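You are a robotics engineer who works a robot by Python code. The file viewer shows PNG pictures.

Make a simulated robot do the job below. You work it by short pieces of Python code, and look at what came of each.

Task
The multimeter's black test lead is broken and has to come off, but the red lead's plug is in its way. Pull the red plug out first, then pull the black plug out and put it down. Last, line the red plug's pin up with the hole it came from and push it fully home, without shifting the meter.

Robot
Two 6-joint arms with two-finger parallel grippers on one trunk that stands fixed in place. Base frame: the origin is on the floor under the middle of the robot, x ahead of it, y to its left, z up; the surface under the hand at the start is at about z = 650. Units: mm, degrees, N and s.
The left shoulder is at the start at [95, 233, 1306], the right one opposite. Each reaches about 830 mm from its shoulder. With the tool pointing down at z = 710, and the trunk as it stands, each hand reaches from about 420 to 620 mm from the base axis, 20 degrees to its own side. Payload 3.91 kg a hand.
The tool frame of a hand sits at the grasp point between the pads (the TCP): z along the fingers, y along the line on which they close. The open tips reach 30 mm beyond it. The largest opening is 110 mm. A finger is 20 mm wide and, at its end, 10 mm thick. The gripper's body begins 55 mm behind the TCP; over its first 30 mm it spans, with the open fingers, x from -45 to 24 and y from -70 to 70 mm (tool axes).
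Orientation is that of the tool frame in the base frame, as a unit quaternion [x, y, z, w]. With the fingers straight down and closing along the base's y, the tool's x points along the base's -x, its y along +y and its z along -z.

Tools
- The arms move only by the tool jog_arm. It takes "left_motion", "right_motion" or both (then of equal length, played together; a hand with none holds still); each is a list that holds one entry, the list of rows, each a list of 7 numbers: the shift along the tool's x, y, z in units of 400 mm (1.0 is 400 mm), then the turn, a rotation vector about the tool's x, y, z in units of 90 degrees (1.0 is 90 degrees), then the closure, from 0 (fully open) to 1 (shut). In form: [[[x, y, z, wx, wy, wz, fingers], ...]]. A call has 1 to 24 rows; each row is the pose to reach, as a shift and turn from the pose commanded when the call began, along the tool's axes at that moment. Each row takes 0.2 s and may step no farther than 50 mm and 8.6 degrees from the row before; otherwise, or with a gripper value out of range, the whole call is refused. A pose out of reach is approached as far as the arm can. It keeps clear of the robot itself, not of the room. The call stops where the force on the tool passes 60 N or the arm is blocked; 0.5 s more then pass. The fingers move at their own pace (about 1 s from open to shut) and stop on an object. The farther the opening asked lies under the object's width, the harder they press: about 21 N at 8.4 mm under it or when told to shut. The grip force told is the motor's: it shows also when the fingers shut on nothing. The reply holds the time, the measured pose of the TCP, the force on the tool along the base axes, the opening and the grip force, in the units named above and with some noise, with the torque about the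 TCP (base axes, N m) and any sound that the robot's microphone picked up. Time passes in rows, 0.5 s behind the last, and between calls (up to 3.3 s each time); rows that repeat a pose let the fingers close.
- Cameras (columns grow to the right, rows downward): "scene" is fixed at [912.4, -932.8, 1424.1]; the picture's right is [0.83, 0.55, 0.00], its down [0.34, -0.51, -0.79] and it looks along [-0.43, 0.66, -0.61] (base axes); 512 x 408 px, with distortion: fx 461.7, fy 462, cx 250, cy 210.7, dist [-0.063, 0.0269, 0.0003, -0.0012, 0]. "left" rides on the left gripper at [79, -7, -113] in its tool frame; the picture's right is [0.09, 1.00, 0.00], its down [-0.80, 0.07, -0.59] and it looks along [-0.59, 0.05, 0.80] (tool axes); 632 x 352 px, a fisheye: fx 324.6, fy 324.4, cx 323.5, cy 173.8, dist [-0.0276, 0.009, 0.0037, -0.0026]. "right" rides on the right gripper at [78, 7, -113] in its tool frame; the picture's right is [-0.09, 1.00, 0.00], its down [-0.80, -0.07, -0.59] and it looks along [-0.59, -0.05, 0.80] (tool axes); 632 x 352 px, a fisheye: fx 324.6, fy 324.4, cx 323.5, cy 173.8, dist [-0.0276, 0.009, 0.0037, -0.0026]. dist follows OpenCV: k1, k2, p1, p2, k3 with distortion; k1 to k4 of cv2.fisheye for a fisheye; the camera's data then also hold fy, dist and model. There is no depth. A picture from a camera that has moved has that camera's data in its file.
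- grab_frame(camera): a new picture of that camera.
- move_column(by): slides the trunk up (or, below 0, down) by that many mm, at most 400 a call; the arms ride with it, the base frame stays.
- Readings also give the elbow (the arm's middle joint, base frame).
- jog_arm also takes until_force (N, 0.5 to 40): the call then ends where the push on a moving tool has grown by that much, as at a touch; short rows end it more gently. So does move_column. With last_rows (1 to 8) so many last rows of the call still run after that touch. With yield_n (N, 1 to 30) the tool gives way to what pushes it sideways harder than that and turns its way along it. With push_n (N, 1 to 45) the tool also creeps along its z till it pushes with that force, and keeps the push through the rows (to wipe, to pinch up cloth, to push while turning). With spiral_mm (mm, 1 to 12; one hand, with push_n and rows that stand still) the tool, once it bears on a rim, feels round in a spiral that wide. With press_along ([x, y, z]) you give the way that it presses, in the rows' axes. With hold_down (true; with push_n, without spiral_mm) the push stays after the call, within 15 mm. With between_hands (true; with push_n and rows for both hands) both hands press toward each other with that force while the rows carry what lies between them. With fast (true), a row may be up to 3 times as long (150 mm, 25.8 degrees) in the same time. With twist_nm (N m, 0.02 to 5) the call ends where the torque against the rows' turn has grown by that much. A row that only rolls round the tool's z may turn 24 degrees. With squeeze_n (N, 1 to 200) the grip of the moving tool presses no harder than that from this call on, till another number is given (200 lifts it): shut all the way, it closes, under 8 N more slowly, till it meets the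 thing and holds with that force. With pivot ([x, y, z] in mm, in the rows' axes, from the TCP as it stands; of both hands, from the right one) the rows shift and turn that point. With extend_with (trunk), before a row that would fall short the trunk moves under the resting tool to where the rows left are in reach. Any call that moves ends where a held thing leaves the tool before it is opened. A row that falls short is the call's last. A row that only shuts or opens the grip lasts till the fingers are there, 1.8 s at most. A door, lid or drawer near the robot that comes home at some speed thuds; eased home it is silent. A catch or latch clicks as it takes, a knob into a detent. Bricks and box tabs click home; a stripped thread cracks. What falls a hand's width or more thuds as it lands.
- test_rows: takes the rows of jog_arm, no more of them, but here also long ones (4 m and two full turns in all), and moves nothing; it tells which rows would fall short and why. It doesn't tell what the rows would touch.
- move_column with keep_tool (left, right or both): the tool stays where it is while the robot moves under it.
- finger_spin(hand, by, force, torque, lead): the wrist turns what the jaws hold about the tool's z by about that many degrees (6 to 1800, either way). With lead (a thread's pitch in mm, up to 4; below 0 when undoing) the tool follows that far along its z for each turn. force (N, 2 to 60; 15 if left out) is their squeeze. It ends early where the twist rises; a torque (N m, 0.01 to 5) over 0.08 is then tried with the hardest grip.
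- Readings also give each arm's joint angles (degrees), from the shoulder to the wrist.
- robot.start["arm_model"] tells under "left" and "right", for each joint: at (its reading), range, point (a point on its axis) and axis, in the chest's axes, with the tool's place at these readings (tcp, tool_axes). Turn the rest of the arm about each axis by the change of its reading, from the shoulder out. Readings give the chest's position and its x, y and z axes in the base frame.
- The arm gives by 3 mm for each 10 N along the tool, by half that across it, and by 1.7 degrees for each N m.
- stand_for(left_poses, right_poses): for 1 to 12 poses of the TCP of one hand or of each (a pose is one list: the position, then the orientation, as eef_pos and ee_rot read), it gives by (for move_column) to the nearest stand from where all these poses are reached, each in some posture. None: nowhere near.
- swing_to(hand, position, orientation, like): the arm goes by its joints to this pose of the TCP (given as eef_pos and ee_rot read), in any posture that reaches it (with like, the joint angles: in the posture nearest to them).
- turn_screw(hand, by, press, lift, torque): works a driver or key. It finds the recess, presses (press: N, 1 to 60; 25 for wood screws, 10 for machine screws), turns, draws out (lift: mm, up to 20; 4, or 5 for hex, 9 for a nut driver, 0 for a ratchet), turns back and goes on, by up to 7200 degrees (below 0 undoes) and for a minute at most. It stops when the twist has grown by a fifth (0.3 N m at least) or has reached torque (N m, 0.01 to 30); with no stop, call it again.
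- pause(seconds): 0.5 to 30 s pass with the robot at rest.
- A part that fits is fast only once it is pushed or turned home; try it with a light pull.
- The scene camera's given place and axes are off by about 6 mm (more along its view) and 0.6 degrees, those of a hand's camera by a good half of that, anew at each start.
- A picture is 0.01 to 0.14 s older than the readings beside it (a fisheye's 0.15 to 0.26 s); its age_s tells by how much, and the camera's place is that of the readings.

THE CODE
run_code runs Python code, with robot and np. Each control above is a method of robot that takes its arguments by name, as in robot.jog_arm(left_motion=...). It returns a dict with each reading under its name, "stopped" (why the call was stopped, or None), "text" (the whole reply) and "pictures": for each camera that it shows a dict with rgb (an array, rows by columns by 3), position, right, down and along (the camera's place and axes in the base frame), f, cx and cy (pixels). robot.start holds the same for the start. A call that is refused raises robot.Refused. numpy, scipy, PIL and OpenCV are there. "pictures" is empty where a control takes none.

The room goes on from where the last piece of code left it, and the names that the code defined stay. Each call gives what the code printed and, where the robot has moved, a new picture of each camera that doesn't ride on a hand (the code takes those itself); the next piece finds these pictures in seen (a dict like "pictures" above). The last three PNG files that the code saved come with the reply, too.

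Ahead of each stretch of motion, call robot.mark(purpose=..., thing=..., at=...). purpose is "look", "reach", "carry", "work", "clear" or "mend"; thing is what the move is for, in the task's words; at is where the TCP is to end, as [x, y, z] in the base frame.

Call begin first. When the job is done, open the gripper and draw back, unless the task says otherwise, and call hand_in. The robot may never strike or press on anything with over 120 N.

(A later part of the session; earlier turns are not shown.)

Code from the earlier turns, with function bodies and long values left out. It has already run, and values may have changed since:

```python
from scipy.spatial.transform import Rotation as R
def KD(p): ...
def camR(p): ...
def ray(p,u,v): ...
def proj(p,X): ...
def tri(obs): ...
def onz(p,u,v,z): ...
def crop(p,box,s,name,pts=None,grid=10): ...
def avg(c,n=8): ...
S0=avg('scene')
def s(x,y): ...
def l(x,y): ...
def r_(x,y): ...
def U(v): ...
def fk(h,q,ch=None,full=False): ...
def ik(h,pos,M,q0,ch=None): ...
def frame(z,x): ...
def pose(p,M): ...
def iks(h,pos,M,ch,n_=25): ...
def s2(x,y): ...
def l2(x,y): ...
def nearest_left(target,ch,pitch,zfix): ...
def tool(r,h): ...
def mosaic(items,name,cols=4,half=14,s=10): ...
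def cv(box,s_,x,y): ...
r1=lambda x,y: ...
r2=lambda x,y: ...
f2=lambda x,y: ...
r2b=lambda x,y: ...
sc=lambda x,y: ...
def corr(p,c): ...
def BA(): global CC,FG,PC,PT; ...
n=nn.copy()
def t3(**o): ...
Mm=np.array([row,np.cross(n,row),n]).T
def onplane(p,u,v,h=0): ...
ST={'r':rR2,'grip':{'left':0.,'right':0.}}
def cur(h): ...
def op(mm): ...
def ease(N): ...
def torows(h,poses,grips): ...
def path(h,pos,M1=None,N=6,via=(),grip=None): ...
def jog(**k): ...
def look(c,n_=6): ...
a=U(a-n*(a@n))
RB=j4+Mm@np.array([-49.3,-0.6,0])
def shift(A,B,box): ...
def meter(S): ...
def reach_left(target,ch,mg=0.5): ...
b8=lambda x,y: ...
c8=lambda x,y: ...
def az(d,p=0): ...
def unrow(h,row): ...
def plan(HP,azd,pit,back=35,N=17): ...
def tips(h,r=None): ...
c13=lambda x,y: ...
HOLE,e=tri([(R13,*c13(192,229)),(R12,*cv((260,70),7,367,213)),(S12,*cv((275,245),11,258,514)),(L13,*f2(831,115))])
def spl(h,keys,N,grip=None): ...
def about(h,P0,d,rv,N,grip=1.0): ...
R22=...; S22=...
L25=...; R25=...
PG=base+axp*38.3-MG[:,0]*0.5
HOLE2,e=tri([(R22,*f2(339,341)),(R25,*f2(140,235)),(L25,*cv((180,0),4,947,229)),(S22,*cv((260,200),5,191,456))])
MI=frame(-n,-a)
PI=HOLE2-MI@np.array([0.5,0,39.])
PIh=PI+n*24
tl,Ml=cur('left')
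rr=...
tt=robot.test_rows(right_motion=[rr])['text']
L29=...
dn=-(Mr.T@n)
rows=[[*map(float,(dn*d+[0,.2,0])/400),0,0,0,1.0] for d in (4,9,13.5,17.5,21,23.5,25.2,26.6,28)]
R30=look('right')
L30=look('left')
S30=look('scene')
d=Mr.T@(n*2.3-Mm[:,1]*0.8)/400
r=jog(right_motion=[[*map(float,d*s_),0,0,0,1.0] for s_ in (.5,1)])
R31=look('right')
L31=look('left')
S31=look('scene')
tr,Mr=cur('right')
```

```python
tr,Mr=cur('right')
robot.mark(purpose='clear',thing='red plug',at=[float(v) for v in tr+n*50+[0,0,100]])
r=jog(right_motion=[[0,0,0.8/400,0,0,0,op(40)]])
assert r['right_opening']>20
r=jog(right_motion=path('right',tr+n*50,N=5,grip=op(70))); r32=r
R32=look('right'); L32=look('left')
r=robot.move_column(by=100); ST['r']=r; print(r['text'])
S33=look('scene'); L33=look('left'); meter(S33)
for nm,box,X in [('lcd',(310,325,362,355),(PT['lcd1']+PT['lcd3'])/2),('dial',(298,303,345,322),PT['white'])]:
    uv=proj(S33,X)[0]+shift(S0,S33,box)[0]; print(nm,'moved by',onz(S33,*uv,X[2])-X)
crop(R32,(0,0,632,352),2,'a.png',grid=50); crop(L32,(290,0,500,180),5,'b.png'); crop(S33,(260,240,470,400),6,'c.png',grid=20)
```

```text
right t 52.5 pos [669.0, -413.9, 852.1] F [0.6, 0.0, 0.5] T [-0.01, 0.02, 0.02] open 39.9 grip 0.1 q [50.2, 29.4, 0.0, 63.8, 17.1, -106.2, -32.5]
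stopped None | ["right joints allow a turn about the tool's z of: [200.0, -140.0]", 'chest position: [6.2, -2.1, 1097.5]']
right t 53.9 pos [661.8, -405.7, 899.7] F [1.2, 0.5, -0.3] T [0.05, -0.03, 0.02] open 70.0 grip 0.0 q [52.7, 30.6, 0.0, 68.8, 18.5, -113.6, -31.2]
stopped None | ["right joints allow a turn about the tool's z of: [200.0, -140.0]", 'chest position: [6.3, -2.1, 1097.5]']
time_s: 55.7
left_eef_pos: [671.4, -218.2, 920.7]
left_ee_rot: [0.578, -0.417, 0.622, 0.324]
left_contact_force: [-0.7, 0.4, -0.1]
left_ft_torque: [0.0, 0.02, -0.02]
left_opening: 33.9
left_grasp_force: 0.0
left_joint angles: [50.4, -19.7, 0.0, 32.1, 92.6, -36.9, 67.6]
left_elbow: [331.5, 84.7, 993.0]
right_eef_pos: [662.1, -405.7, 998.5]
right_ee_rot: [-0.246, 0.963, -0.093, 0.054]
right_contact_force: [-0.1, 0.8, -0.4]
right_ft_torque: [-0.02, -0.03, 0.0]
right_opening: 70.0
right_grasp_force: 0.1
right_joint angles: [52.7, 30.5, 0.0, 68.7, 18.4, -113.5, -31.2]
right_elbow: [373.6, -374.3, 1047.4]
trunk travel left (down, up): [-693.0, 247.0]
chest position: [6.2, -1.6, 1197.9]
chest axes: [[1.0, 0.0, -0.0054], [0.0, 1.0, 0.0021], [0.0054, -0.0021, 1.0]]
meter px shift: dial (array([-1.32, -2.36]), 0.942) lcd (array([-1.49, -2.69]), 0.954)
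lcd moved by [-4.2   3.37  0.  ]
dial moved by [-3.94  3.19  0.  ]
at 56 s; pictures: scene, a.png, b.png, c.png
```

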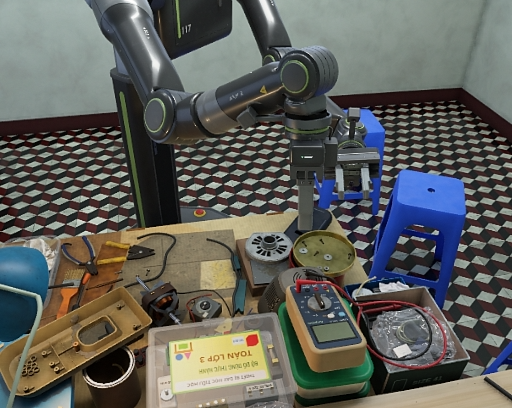

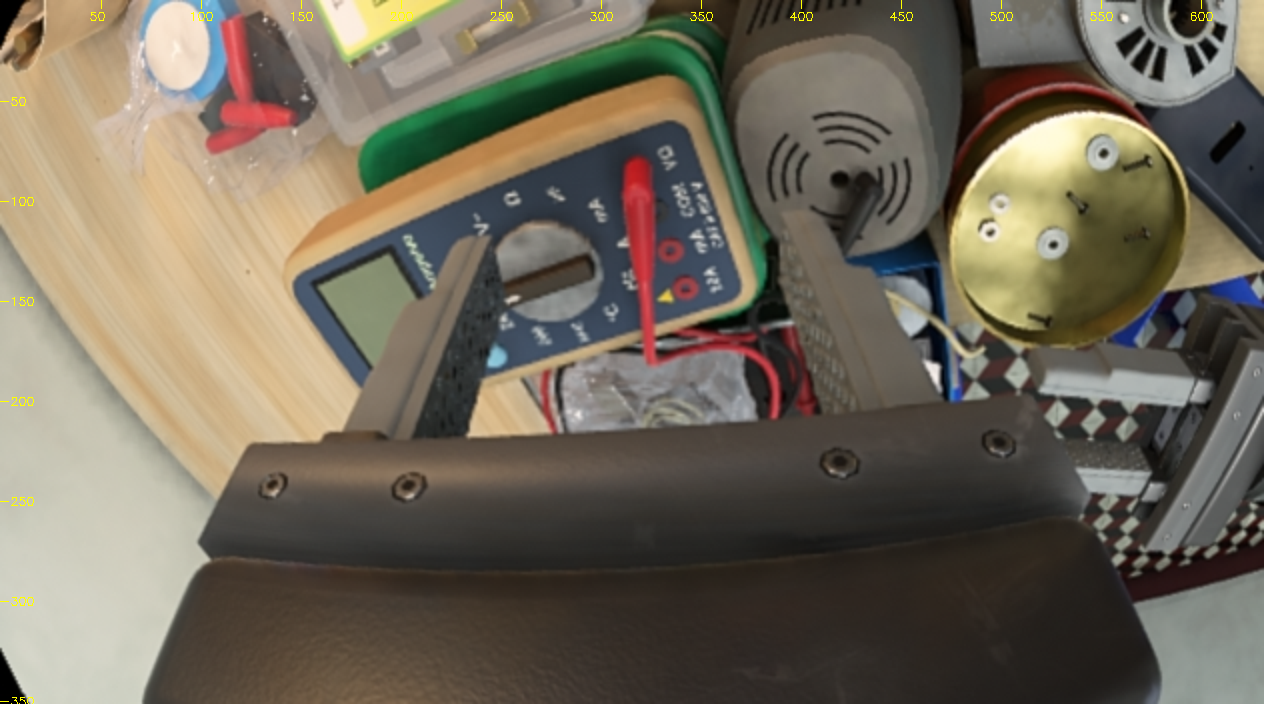

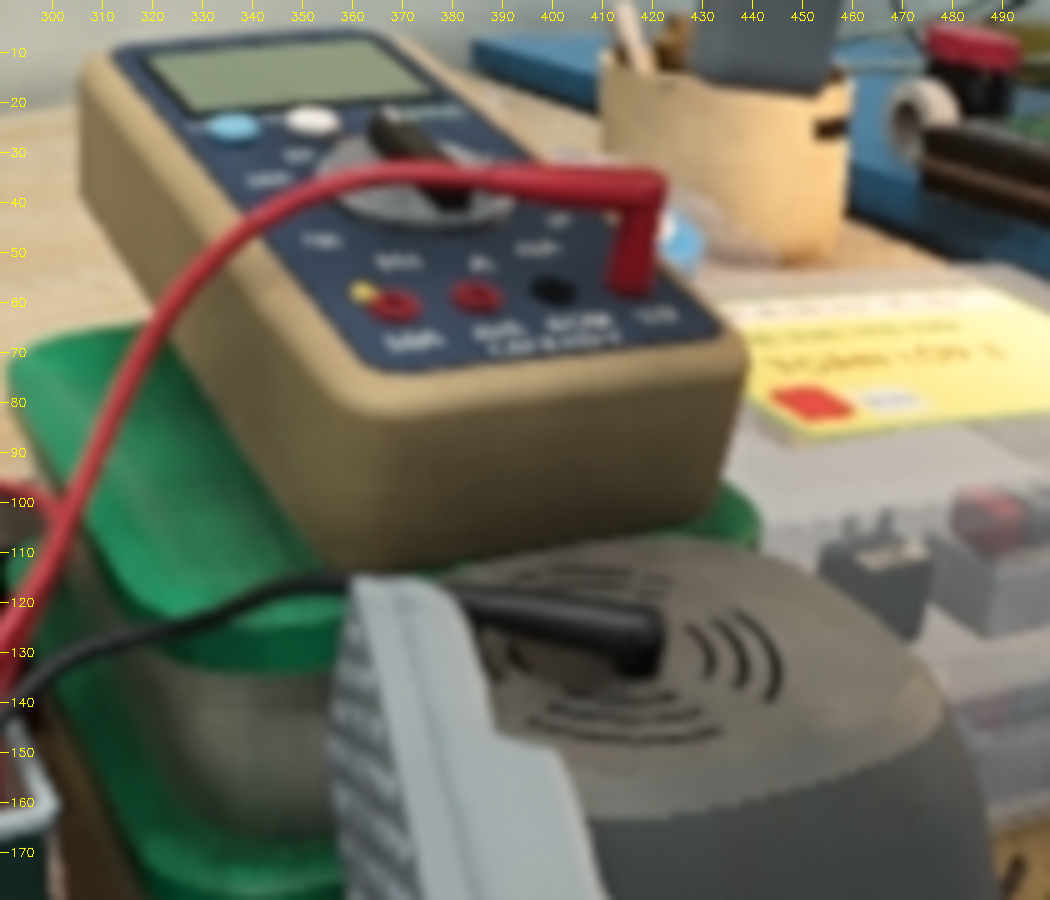

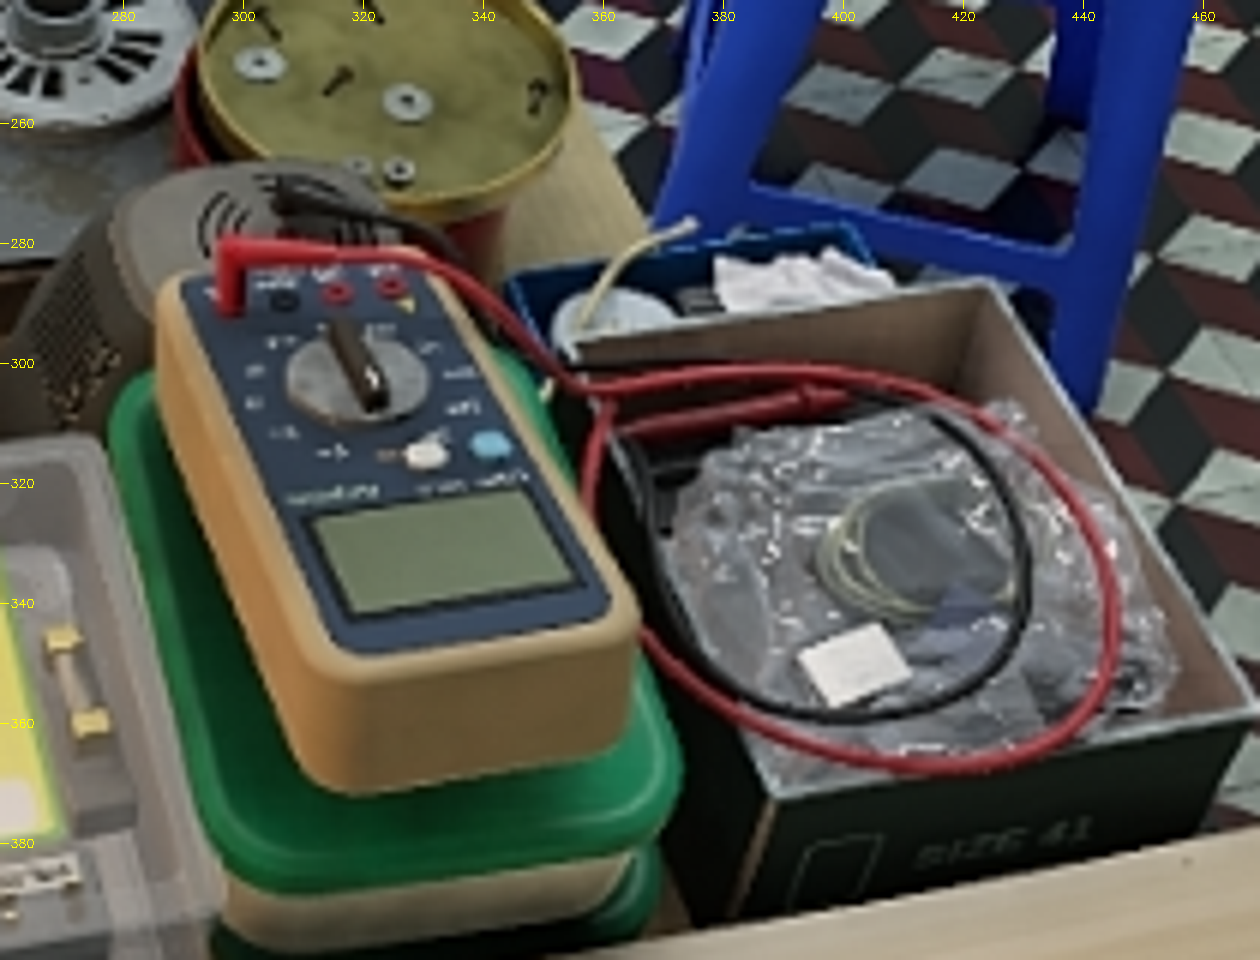

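Request:
hand_in()

```text
Handed in.
```

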